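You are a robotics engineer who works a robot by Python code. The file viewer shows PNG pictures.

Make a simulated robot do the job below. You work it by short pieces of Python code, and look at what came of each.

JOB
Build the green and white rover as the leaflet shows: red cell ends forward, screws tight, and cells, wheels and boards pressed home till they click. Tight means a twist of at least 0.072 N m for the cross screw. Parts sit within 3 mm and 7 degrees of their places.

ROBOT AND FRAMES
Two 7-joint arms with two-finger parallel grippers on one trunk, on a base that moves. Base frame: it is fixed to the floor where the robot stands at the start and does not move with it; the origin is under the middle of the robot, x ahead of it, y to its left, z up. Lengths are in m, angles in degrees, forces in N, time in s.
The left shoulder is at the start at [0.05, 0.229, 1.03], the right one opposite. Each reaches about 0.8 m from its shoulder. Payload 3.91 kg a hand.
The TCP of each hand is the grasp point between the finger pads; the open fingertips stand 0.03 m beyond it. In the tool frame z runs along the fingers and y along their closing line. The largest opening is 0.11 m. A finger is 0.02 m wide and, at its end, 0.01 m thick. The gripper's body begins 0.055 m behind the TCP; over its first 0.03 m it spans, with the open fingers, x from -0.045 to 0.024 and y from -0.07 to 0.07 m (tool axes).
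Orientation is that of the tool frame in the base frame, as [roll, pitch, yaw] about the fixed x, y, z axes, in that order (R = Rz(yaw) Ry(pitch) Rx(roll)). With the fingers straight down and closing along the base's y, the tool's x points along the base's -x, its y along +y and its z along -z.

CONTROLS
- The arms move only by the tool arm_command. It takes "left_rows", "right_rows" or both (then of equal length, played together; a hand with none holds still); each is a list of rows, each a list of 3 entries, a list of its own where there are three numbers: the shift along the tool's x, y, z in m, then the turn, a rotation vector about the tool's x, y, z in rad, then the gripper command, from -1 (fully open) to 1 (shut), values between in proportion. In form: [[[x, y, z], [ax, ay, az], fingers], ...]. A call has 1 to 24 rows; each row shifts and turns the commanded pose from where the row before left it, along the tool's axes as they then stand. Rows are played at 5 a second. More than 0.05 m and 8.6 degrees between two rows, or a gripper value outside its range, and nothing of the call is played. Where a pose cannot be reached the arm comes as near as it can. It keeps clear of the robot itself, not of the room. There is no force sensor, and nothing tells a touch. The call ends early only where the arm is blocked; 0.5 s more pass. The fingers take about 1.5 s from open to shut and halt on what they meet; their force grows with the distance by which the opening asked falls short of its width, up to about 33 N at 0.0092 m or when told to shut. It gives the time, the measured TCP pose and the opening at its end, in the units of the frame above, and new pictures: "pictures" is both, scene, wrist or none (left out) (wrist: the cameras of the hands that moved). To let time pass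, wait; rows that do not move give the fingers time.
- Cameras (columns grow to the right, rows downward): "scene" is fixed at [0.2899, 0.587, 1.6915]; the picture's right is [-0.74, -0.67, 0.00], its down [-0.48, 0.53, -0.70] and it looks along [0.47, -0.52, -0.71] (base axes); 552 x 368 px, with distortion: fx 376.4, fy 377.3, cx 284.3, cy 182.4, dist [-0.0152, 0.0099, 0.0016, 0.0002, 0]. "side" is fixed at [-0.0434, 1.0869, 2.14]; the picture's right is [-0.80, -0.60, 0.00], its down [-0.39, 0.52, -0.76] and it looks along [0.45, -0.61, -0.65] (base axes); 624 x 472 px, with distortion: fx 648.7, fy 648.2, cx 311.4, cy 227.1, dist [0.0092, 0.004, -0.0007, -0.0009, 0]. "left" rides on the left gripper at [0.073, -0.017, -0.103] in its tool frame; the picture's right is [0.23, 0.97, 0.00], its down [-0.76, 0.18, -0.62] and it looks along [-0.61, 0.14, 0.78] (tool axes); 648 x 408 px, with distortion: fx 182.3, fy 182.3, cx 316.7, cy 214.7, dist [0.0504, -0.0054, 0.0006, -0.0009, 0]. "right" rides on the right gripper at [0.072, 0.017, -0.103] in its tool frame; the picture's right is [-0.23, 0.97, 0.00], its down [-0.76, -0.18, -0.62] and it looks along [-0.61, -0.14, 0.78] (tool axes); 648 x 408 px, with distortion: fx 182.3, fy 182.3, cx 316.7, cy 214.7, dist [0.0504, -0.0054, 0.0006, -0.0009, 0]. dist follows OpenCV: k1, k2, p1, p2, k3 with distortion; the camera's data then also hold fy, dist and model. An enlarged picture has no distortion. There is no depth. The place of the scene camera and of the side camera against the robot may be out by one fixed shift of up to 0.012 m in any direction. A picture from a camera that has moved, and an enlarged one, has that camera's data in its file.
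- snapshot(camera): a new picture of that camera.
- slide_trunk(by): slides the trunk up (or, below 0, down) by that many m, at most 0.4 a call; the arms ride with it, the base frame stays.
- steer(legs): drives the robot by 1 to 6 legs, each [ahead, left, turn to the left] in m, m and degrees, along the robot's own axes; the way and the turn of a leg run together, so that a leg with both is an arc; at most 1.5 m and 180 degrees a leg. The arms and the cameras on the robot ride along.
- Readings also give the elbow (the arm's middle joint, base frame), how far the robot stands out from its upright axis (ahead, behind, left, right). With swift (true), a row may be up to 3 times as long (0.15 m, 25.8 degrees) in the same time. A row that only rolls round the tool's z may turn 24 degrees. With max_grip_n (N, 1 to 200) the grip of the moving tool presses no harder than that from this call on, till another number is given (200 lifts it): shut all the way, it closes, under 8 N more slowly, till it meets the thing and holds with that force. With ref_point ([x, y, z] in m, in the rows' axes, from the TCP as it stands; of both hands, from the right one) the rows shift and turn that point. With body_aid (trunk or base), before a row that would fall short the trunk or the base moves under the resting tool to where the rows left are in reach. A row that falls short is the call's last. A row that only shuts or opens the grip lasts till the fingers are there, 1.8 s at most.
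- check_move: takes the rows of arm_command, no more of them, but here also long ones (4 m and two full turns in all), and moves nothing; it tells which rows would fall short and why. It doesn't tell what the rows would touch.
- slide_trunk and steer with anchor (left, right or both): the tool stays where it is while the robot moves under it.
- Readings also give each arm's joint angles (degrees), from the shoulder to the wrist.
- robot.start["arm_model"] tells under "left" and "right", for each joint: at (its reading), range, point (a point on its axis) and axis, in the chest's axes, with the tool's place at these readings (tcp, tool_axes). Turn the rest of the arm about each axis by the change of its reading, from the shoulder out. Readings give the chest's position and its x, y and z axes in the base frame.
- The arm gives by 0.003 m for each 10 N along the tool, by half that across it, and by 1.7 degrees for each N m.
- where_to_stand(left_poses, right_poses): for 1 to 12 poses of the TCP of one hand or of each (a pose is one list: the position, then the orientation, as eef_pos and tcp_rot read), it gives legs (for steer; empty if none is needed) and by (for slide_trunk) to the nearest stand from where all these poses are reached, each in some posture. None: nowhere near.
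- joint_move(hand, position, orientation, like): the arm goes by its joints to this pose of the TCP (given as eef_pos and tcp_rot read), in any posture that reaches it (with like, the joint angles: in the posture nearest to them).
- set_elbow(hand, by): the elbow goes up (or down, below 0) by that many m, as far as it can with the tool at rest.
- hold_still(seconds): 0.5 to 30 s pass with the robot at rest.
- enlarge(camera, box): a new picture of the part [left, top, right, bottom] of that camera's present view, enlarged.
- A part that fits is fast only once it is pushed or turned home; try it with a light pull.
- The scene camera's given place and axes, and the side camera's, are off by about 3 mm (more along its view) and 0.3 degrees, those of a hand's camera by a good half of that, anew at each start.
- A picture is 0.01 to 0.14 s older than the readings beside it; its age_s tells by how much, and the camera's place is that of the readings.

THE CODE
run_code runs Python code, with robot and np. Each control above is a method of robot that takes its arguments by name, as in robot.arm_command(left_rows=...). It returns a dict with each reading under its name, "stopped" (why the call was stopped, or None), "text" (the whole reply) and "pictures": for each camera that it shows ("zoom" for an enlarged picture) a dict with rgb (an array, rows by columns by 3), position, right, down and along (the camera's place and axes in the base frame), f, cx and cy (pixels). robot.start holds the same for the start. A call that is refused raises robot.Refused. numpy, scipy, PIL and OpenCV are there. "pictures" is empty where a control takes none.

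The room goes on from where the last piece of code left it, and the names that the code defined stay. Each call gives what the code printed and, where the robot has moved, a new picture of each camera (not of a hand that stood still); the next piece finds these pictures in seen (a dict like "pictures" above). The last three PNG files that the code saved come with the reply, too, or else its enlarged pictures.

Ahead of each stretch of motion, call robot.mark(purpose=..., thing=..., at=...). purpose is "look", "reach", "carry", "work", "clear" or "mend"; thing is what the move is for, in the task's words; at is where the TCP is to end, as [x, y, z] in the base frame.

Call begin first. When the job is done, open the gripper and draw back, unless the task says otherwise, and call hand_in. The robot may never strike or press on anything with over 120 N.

Request:
begin()

```text
The code runs in /workdir/runs/start0.
t: 0.0
left_eef_pos: [0.4126, 0.0654, 1.1309]
left_tcp_rot: [180.0, 0.0, 180.0]
left_width: 0.1099
left_joint angles: [120.3, 19.2, -77.4, 80.5, -62.9, 115.2, -109.3]
left_elbow: [0.3075, 0.3124, 1.1842]
right_eef_pos: [0.3941, -0.2634, 1.2119]
right_tcp_rot: [-180.0, 0.1, 180.0]
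right_width: 0.11
right_joint angles: [-18.8, 146.7, 47.4, 75.3, -39.1, 111.1, -150.7]
right_elbow: [0.1515, -0.3843, 1.2756]
trunk travel left (down, up): [-0.25, 0.253]
robot x, y, heading: [-0.002, -0.0019, -0.2]
stands out: [0.456, 0.295, 0.38, 0.461]
chest position: [-0.0002, 0.0, 1.0304]
chest axes: [[1.0, 0.0, 0.0], [0.0, 1.0, 0.0], [0.0, 0.0, 1.0]]
at 0 s; pictures: scene, right, left, side
```

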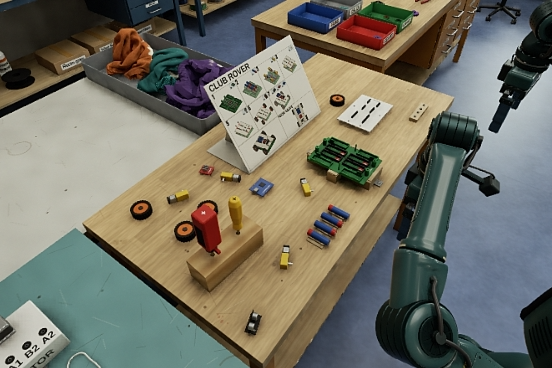

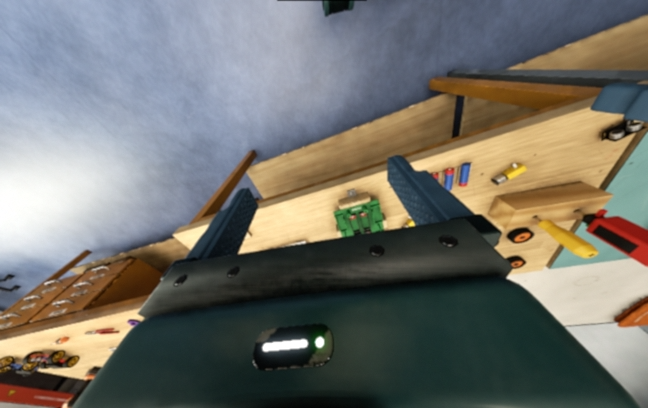

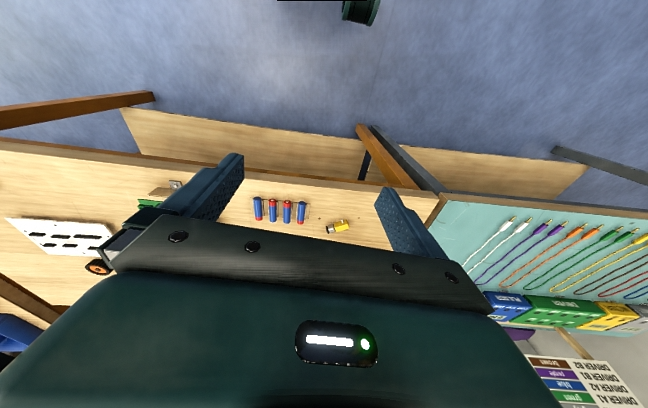

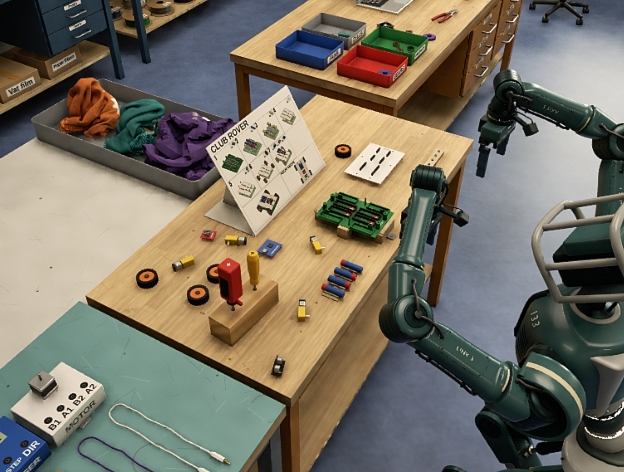

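```python
print(robot.start.keys())
r=robot.enlarge(camera="scene", box=[200,30,325,175])
print(r['text'])
r=robot.enlarge(camera="side", box=[200,80,330,240])
print({k:(v if k!='rgb' else v.shape) for k,v in r['pictures']['zoom'].items()})
```

```text
dict_keys(['stopped', 'text', 't', 'left_eef_pos', 'left_tcp_rot', 'left_width', 'left_joint angles', 'left_elbow', 'right_eef_pos', 'right_tcp_rot', 'right_width', 'right_joint angles', 'right_elbow', 'trunk travel left (down, up)', 'robot x, y, heading', 'stands out', 'chest position', 'chest axes', 'pictures', 'arm_model'])
2.56 times; it has an f, cx and cy of its own
{'position': array([-0.0434,  1.0869,  2.14  ]), 'right': array([-0.802 , -0.5974,  0.    ]), 'down': array([-0.3904,  0.5241, -0.7569]), 'along': array([ 0.4521, -0.607 , -0.6536]), 'f': 1910.0, 'cx': 448.5, 'cy': 433.0, 'age_s': 0.102, 'rgb': (471, 624, 3)}
at 0 s; pictures: 002_zoom.png, 003_zoom.png
```

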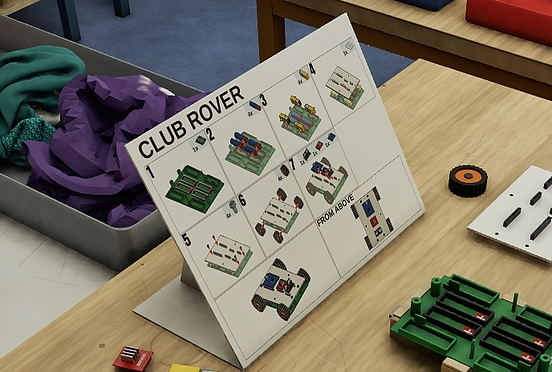

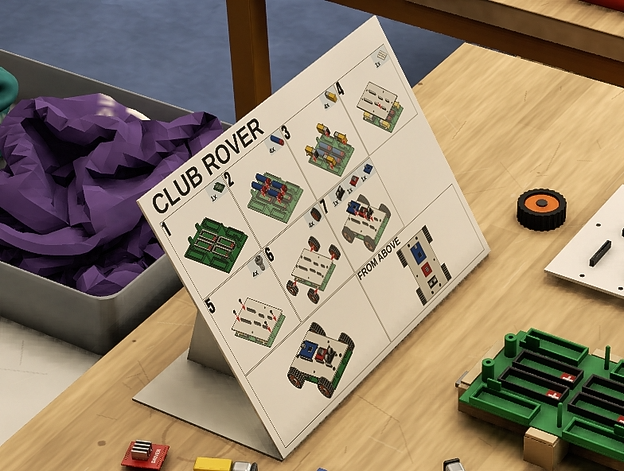

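```python
import cv2
from PIL import Image
def Z(cam,box):
    return robot.enlarge(camera=cam, box=box)['pictures']['zoom']
def save(name,rgb,s=1):
    im=Image.fromarray(np.asarray(rgb).astype(np.uint8))
    if s!=1: im=im.resize((int(im.width*s),int(im.height*s)),Image.LANCZOS)
    im.save(name)
def project(c,P):
    P=np.atleast_2d(np.array(P,float)); d=P-np.array(c['position'])
    z=d@np.array(c['along']); x=d@np.array(c['right'])/z; y=d@np.array(c['down'])/z
    if c.get('dist') is not None:
        k1,k2,p1,p2,k3=c['dist']; r2=x*x+y*y; q=1+k1*r2+k2*r2**2+k3*r2**3
        x,y=x*q+2*p1*x*y+p2*(r2+2*x*x), y*q+p1*(r2+2*y*y)+2*p2*x*y
    return np.stack([c['cx']+c['f']*x, c['cy']+c.get('fy',c['f'])*y],1)
def ray(c,uv):
    u,v=uv
    x=(u-c['cx'])/c['f']; y=(v-c['cy'])/c.get('fy',c['f'])
    if c.get('dist') is not None:
        p=cv2.undistortPointsIter(np.array([[[x,y]]],float),np.eye(3),np.array(c['dist'],float),None,None,(3,100,1e-10))[0,0]; x,y=p
    d=np.array(c['along'])+x*np.array(c['right'])+y*np.array(c['down'])
    return np.array(c['position']),d/np.linalg.norm(d)
def onz(c,uv,z):
    o,d=ray(c,uv); return o+d*(z-o[2])/d[2]
def tri(*pairs):
    A=np.zeros((3,3));b=np.zeros(3);L=[]
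    for c,uv in pairs:
        o,d=ray(c,uv);M=np.eye(3)-np.outer(d,d);A+=M;b+=M@o;L.append((M,o))
    p=np.linalg.solve(A,b)
    return p,[float(np.linalg.norm(M@(p-o))) for M,o in L]
np.set_printoptions(precision=4,suppress=True,linewidth=150)
for k,c in robot.start['pictures'].items():
    print(k,{a:(b if a!='rgb' else b.shape) for a,b in c.items()})
print(robot.start['arm_model'])
z1=Z('scene',[205,75,275,145]);z2=Z('scene',[240,45,310,115]);z3=Z('scene',[235,105,305,175])
save('a.png',z1['rgb'],2);save('b.png',z2['rgb'],2);save('c.png',z3['rgb'],2)
```

```text
scene {'position': array([0.2899, 0.587 , 1.6915]), 'right': array([-0.7427, -0.6697,  0.    ]), 'down': array([-0.4756,  0.5275, -0.704 ]), 'along': array([ 0.4714, -0.5228, -0.7102]), 'f': 376.4, 'cx': 284.3, 'cy': 182.4, 'fy': 377.3, 'dist': array([-0.0152,  0.0099,  0.0016,  0.0002,  0.    ]), 'model': 'radial', 'age_s': 0.102, 'rgb': (368, 552, 3)}
right {'position': array([ 0.3193, -0.2465,  1.3132]), 'right': array([ 0.2276,  0.9737, -0.0005]), 'down': array([ 0.7617, -0.1778,  0.623 ]), 'along': array([ 0.6066, -0.1422, -0.7822]), 'f': 182.3, 'cx': 316.7, 'cy': 214.7, 'fy': 182.3, 'dist': array([ 0.0504, -0.0054,  0.0006, -0.0009,  0.    ]), 'model': 'radial', 'age_s': 0.11, 'rgb': (408, 648, 3)}
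left {'position': array([0.3392, 0.0491, 1.2341]), 'right': array([-0.2284,  0.9736, -0.0002]), 'down': array([0.7614, 0.1786, 0.6232]), 'along': array([ 0.6068,  0.1421, -0.782 ]), 'f': 182.3, 'cx': 316.7, 'cy': 214.7, 'fy': 182.3, 'dist': array([ 0.0504, -0.0054,  0.0006, -0.0009,  0.    ]), 'model': 'radial', 'age_s': 0.126, 'rgb': (408, 648, 3)}
side {'position': array([-0.0434,  1.0869,  2.14  ]), 'right': array([-0.802 , -0.5974,  0.    ]), 'down': array([-0.3904,  0.5241, -0.7569]), 'along': array([ 0.4521, -0.607 , -0.6536]), 'f': 648.7, 'cx': 311.4, 'cy': 227.1, 'fy': 648.2, 'dist': array([ 0.0092,  0.004 , -0.0007, -0.0009,  0.    ]), 'model': 'radial', 'age_s': 0.102, 'rgb': (472, 624, 3)}
{'left': {'at': [120.33, 19.24, -77.36, 80.5, -62.9, 115.16, -109.3], 'range': [[-66.0, 170.0], [-23.0, 147.0], [-147.0, 147.0], [2.0, 144.0], [-164.0, 164.0], [-115.0, 115.0], [-172.0, 172.0]], 'point': [[0.05, 0.1646, 0.0], [0.05, 0.229, 0.0], [0.1258, 0.2596, 0.0443], [0.306, 0.3127, 0.1548], [0.3502, 0.2403, 0.2039], [0.4112, 0.066, 0.2906], [0.4112, 0.066, 0.2356]], 'axis': [[0.0, -1.0, 0.0], [-0.505, 0.0, 0.8631], [-0.8149, -0.3296, -0.4768], [0.555, -0.2067, -0.8057], [-0.2992, 0.8542, -0.4252], [0.9438, 0.3306, 0.0], [0.0, 0.0, 1.0]], 'slides': [False, False, False, False, False, False, False], 'tcp': [0.4113, 0.066, 0.1006], 'tool_axes': [[-1.0, 0.0, 0.0], [0.0, 1.0, 0.0], [0.0, 0.0, -1.0]]}, 'right': {'at': [-18.76, 146.68, 47.42, 75.34, -39.14, 111.11, -150.72], 'range': [[-66.0, 170.0], [-23.0, 147.0], [-147.0, 147.0], [2.0, 144.0], [-164.0, 164.0], [-115.0, 115.0], [-172.0, 172.0]], 'point': [[0.05, -0.1646, 0.0], [0.05, -0.229, 0.0], [0.075, -0.2801, 0.0736], [0.1487, -0.387, 0.2486], [0.2281, -0.3569, 0.2976], [0.3941, -0.2638, 0.3711], [0.3941, -0.2638, 0.3161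]], 'axis': [[0.0, -1.0, 0.0], [-0.9469, 0.0, 0.3216], [0.2688, -0.5493, 0.7912], [-0.5777, 0.5653, 0.5888], [0.8136, 0.4563, 0.3602], [-0.4891, 0.8722, 0.0], [0.0, 0.0, -1.0]], 'slides': [False, False, False, False, False, False, False], 'tcp': [0.3941, -0.2638, 0.1811], 'tool_axes': [[-1.0, 0.0, 0.0], [0.0, 1.0, 0.0], [0.0, 0.0, -1.0]]}}
at 0 s; pictures: a.png, b.png, c.png
```

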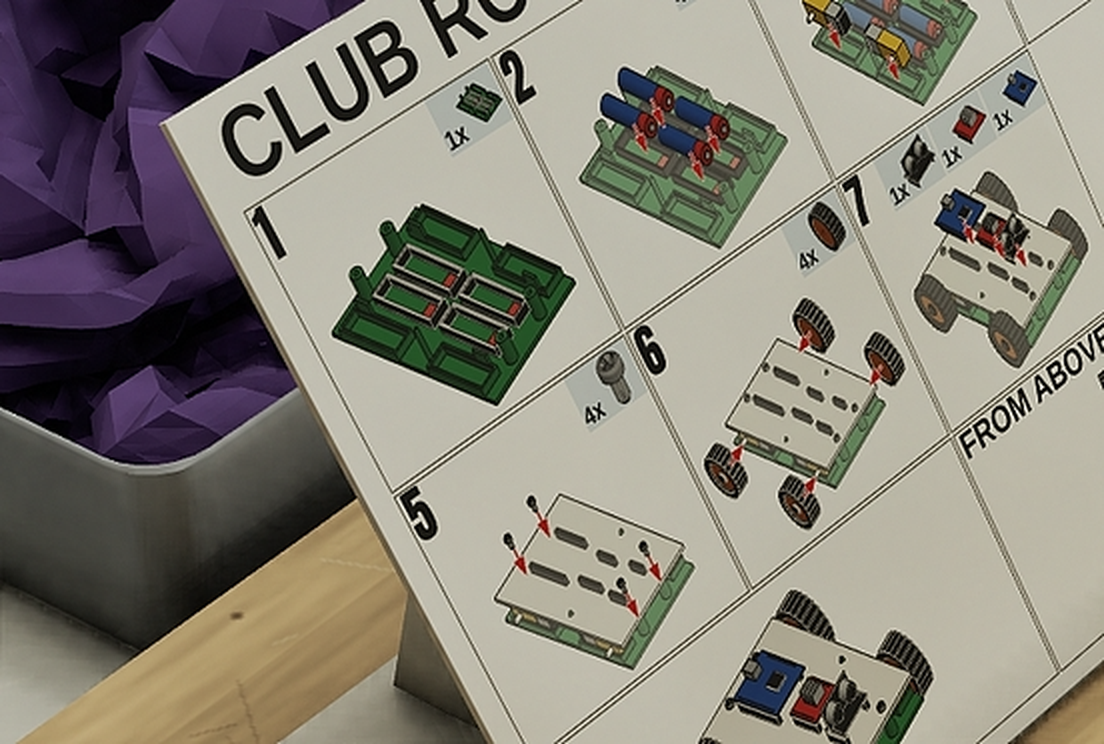

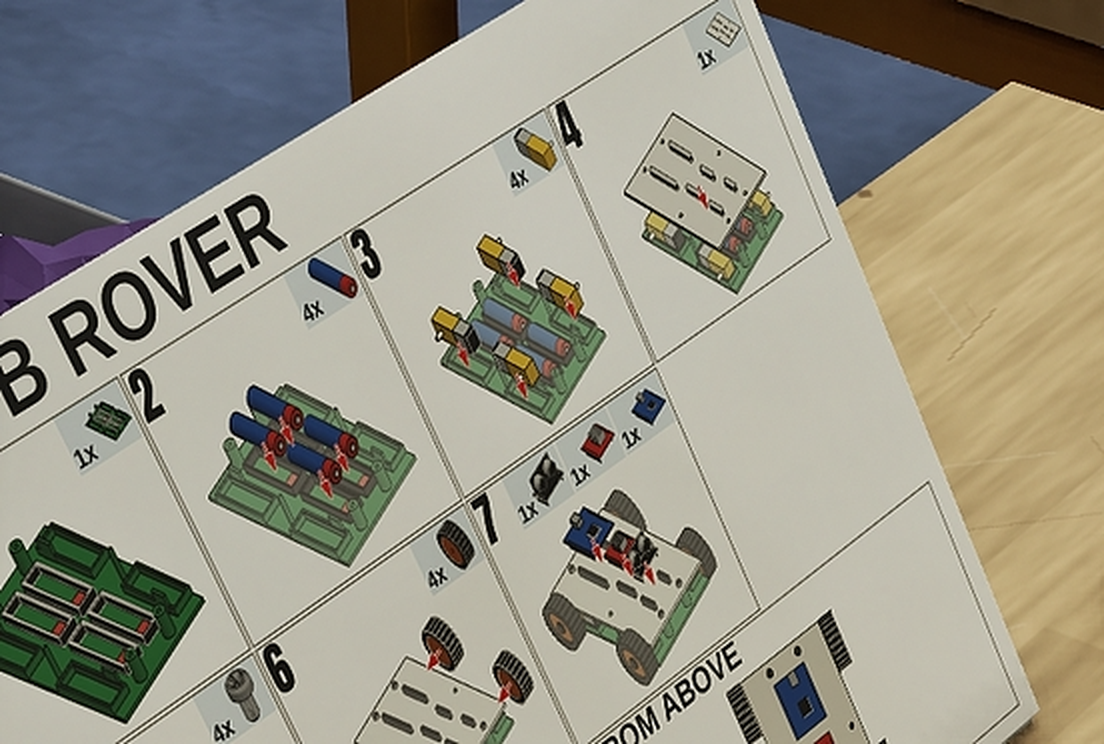

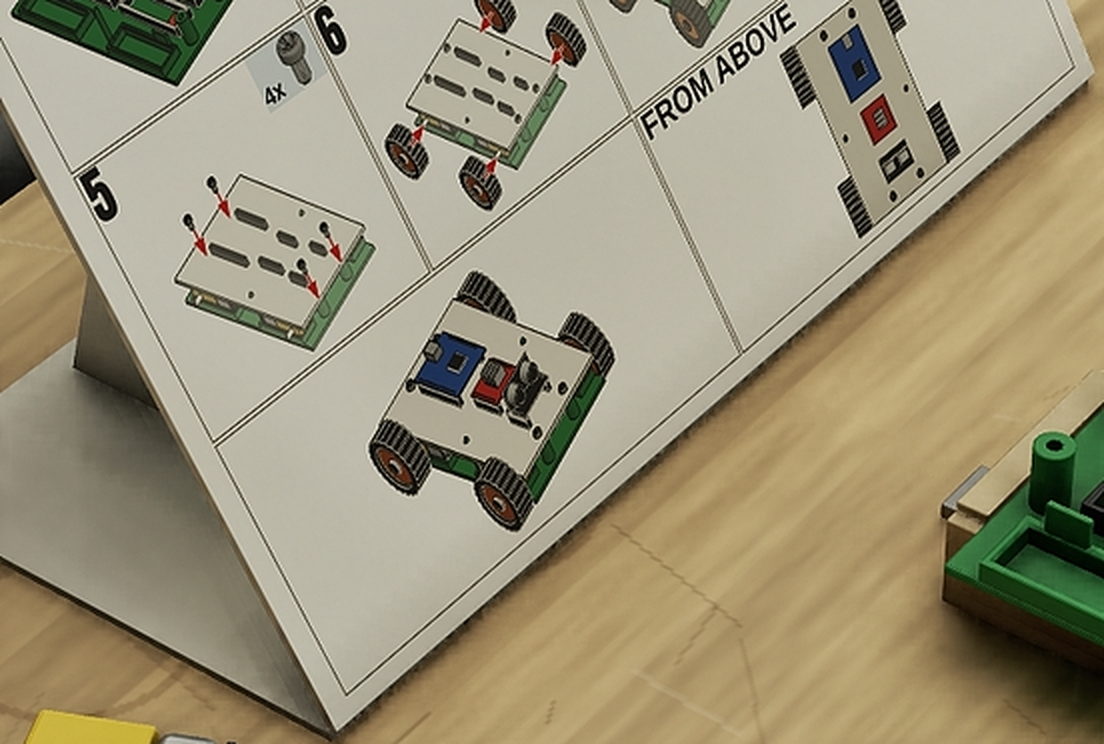

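```python
import time
def mosaic(cam,box,s=6):
    c0=robot.start['pictures'][cam]; H,W=c0['rgb'].shape[:2]
    w,h=W/s,H/s
    l,t,r,b=box
    f=c0['f']*s
    cx=(c0['cx']-l)*s; cy=(c0['cy']-t)*s
    out=np.zeros((int((b-t)*s),int((r-l)*s),3),np.float32); wt=np.zeros(out.shape[:2],np.float32)
    nx=int(np.ceil((r-l-w)/(w*0.9)))+1; ny=int(np.ceil((b-t-h)/(h*0.9)))+1
    for y in np.linspace(t,max(t,b-h),max(ny,1)):
        for x in np.linspace(l,max(l,r-w),max(nx,1)):
            z=Z(cam,[int(round(x)),int(round(y)),int(round(x)+np.floor(w)),int(round(y)+np.floor(h))])
            k=f/z['f']
            M=np.array([[k,0,cx-k*z['cx']],[0,k,cy-k*z['cy']]])
            im=z['rgb'].astype(np.float32); hh,ww=im.shape[:2]
            m=np.minimum.outer(np.minimum(np.arange(hh),np.arange(hh)[::-1]),np.minimum(np.arange(ww),np.arange(ww)[::-1])).astype(np.float32)
            m=np.clip(m-1,0,20)
            wi=cv2.warpAffine(m,M,out.shape[1::-1]); 
            out+=cv2.warpAffine(im,M,out.shape[1::-1],flags=cv2.INTER_CUBIC)*wi[...,None]; wt+=wi
    out=np.clip(out/np.maximum(wt,1e-6)[...,None],0,255).astype(np.uint8)
    return dict(rgb=out,position=z['position'],right=z['right'],down=z['down'],along=z['along'],f=f,cx=cx,cy=cy)
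t0=time.time()
MS=mosaic('scene',[110,25,450,350]); print(time.time()-t0)
MD=mosaic('side',[120,75,460,390]); print(time.time()-t0)
save('a.png',MS['rgb']);save('b.png',MD['rgb'])
```

```text
25.578412532806396
48.11604619026184
at 0 s; pictures: none, as the robot has not moved
```

View /workdir/runs/start0/a.png

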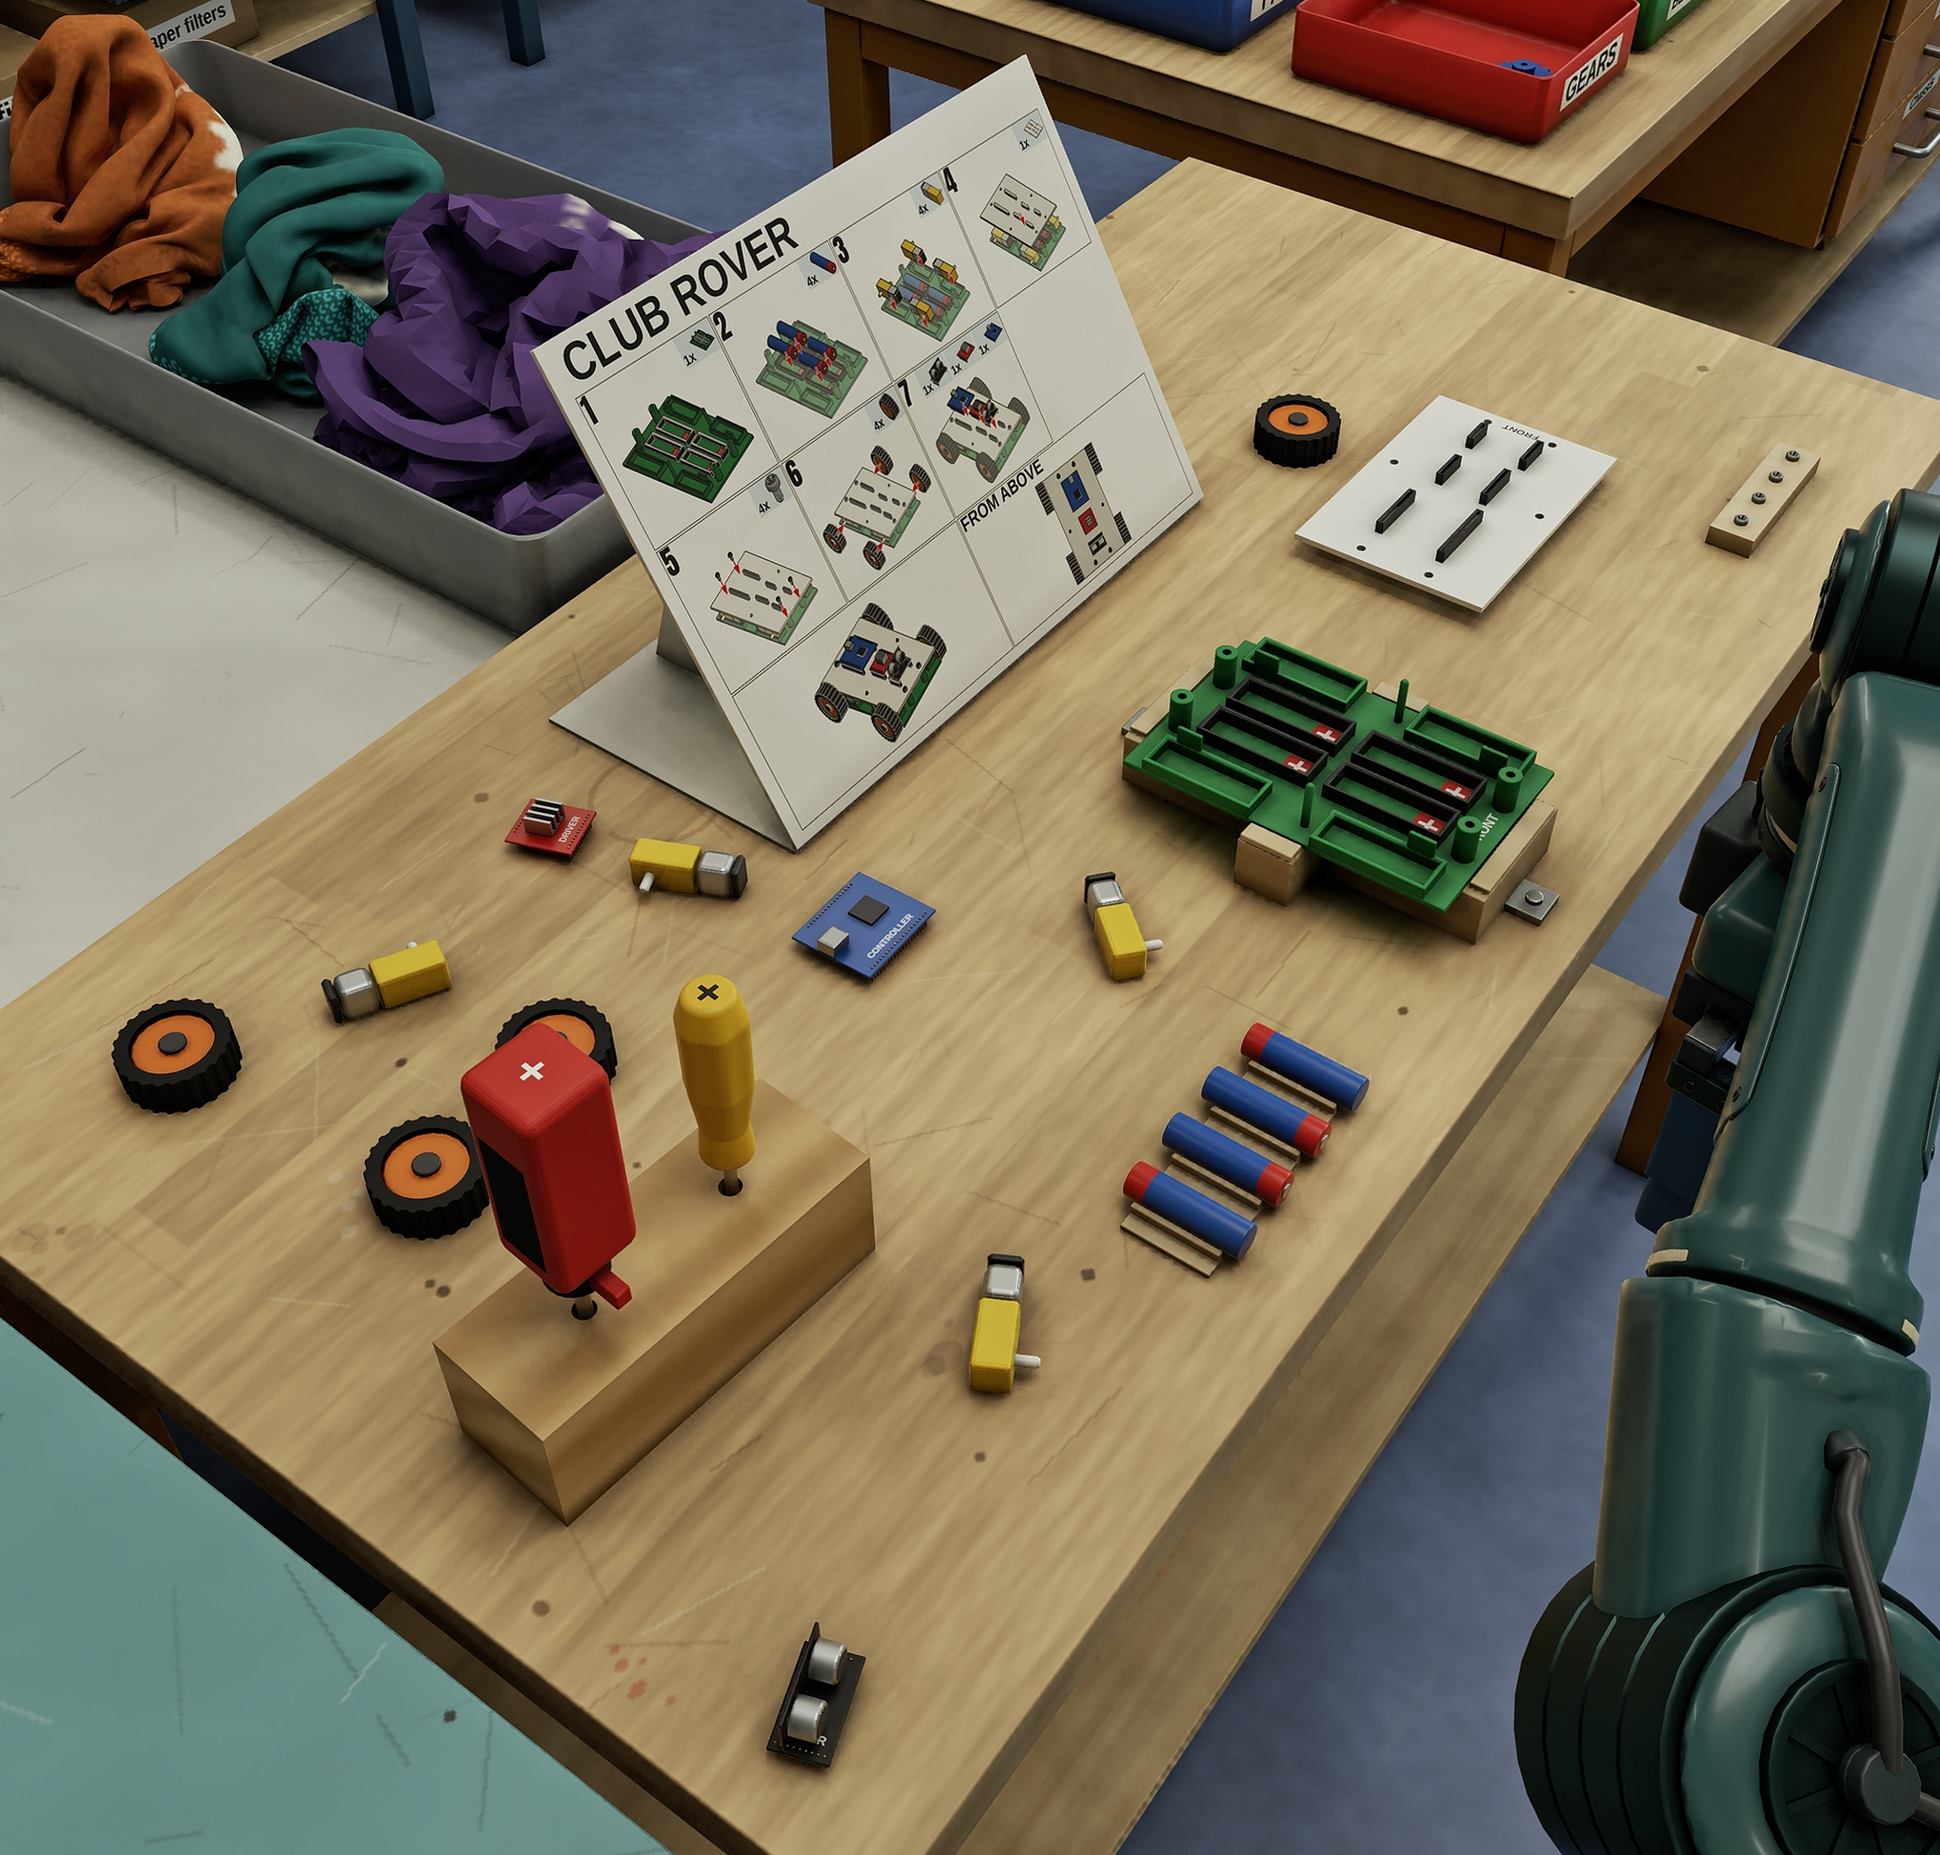

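View /workdir/runs/start0/b.png

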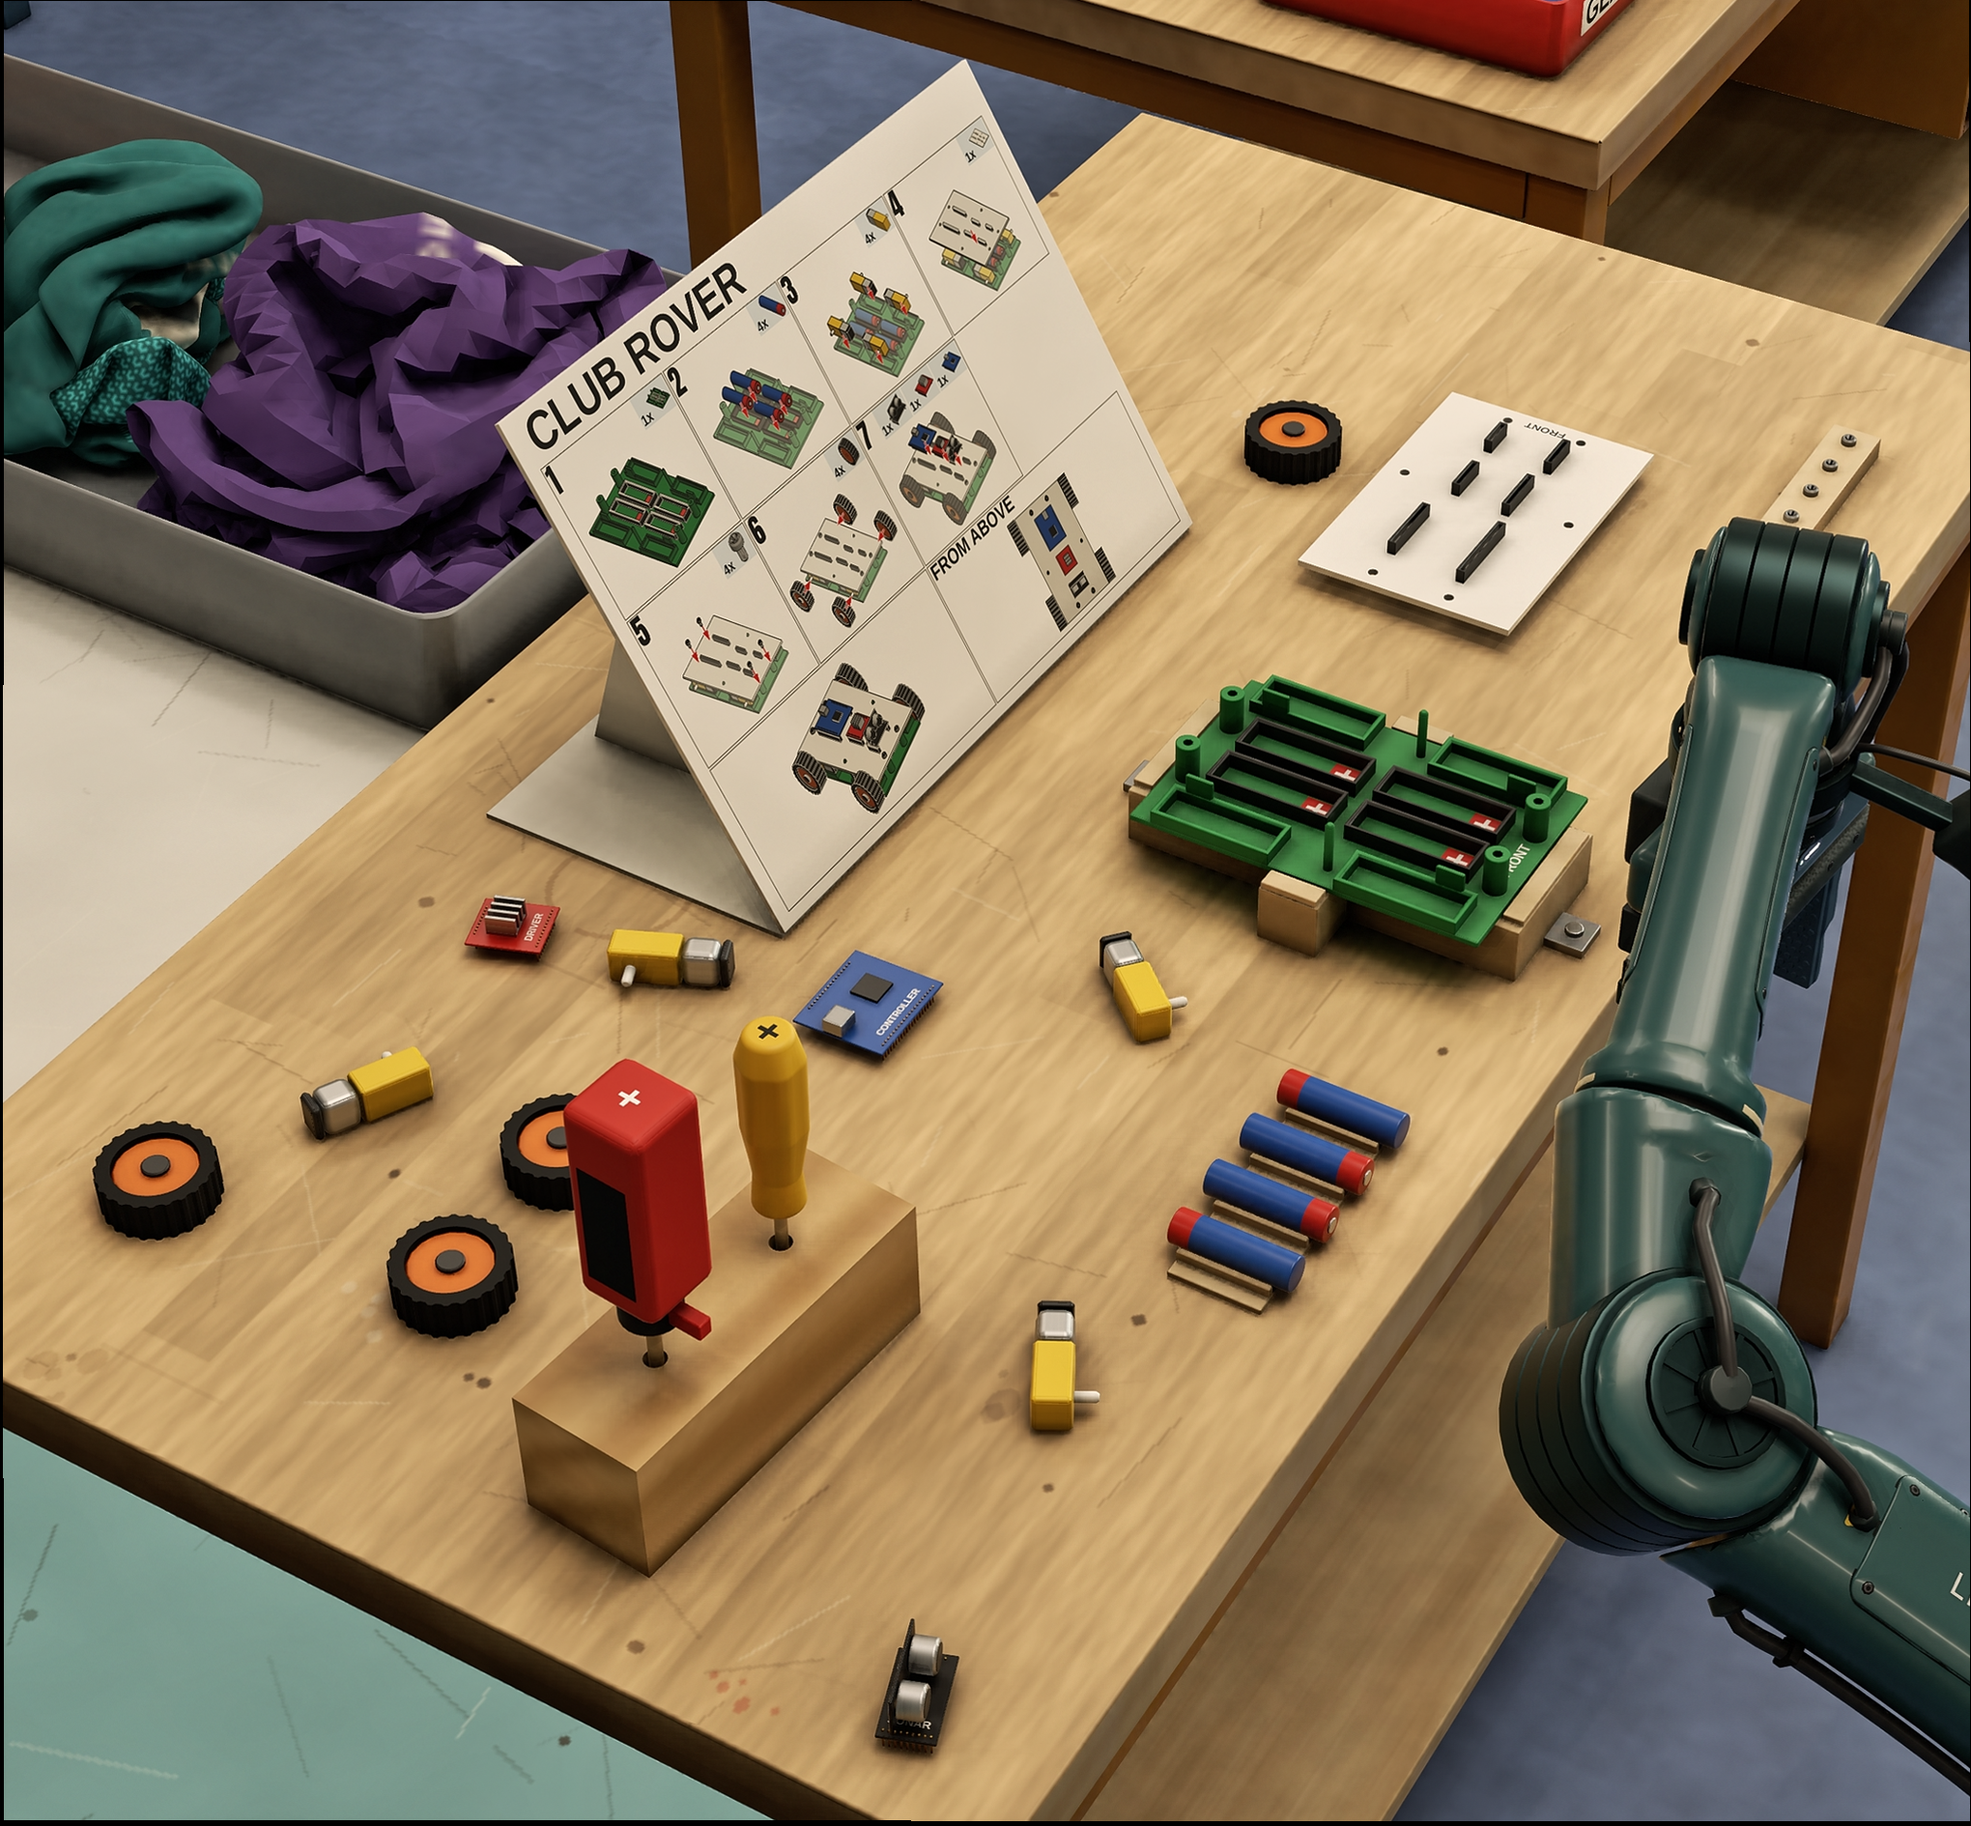

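```python
k=2040/1963
src=np.array([(538,355),(1037,56),(1217,502),(808,850)],np.float32)*k
W,H=2000,1500
Hm=cv2.getPerspectiveTransform(src.astype(np.float32),np.array([(0,0),(W,0),(W,H),(0,H)],np.float32))
L=cv2.warpPerspective(MS['rgb'],Hm,(W,H),flags=cv2.INTER_CUBIC)
save('leaf.png',L)
```

```text
at 0 s; pictures: leaf.png
```

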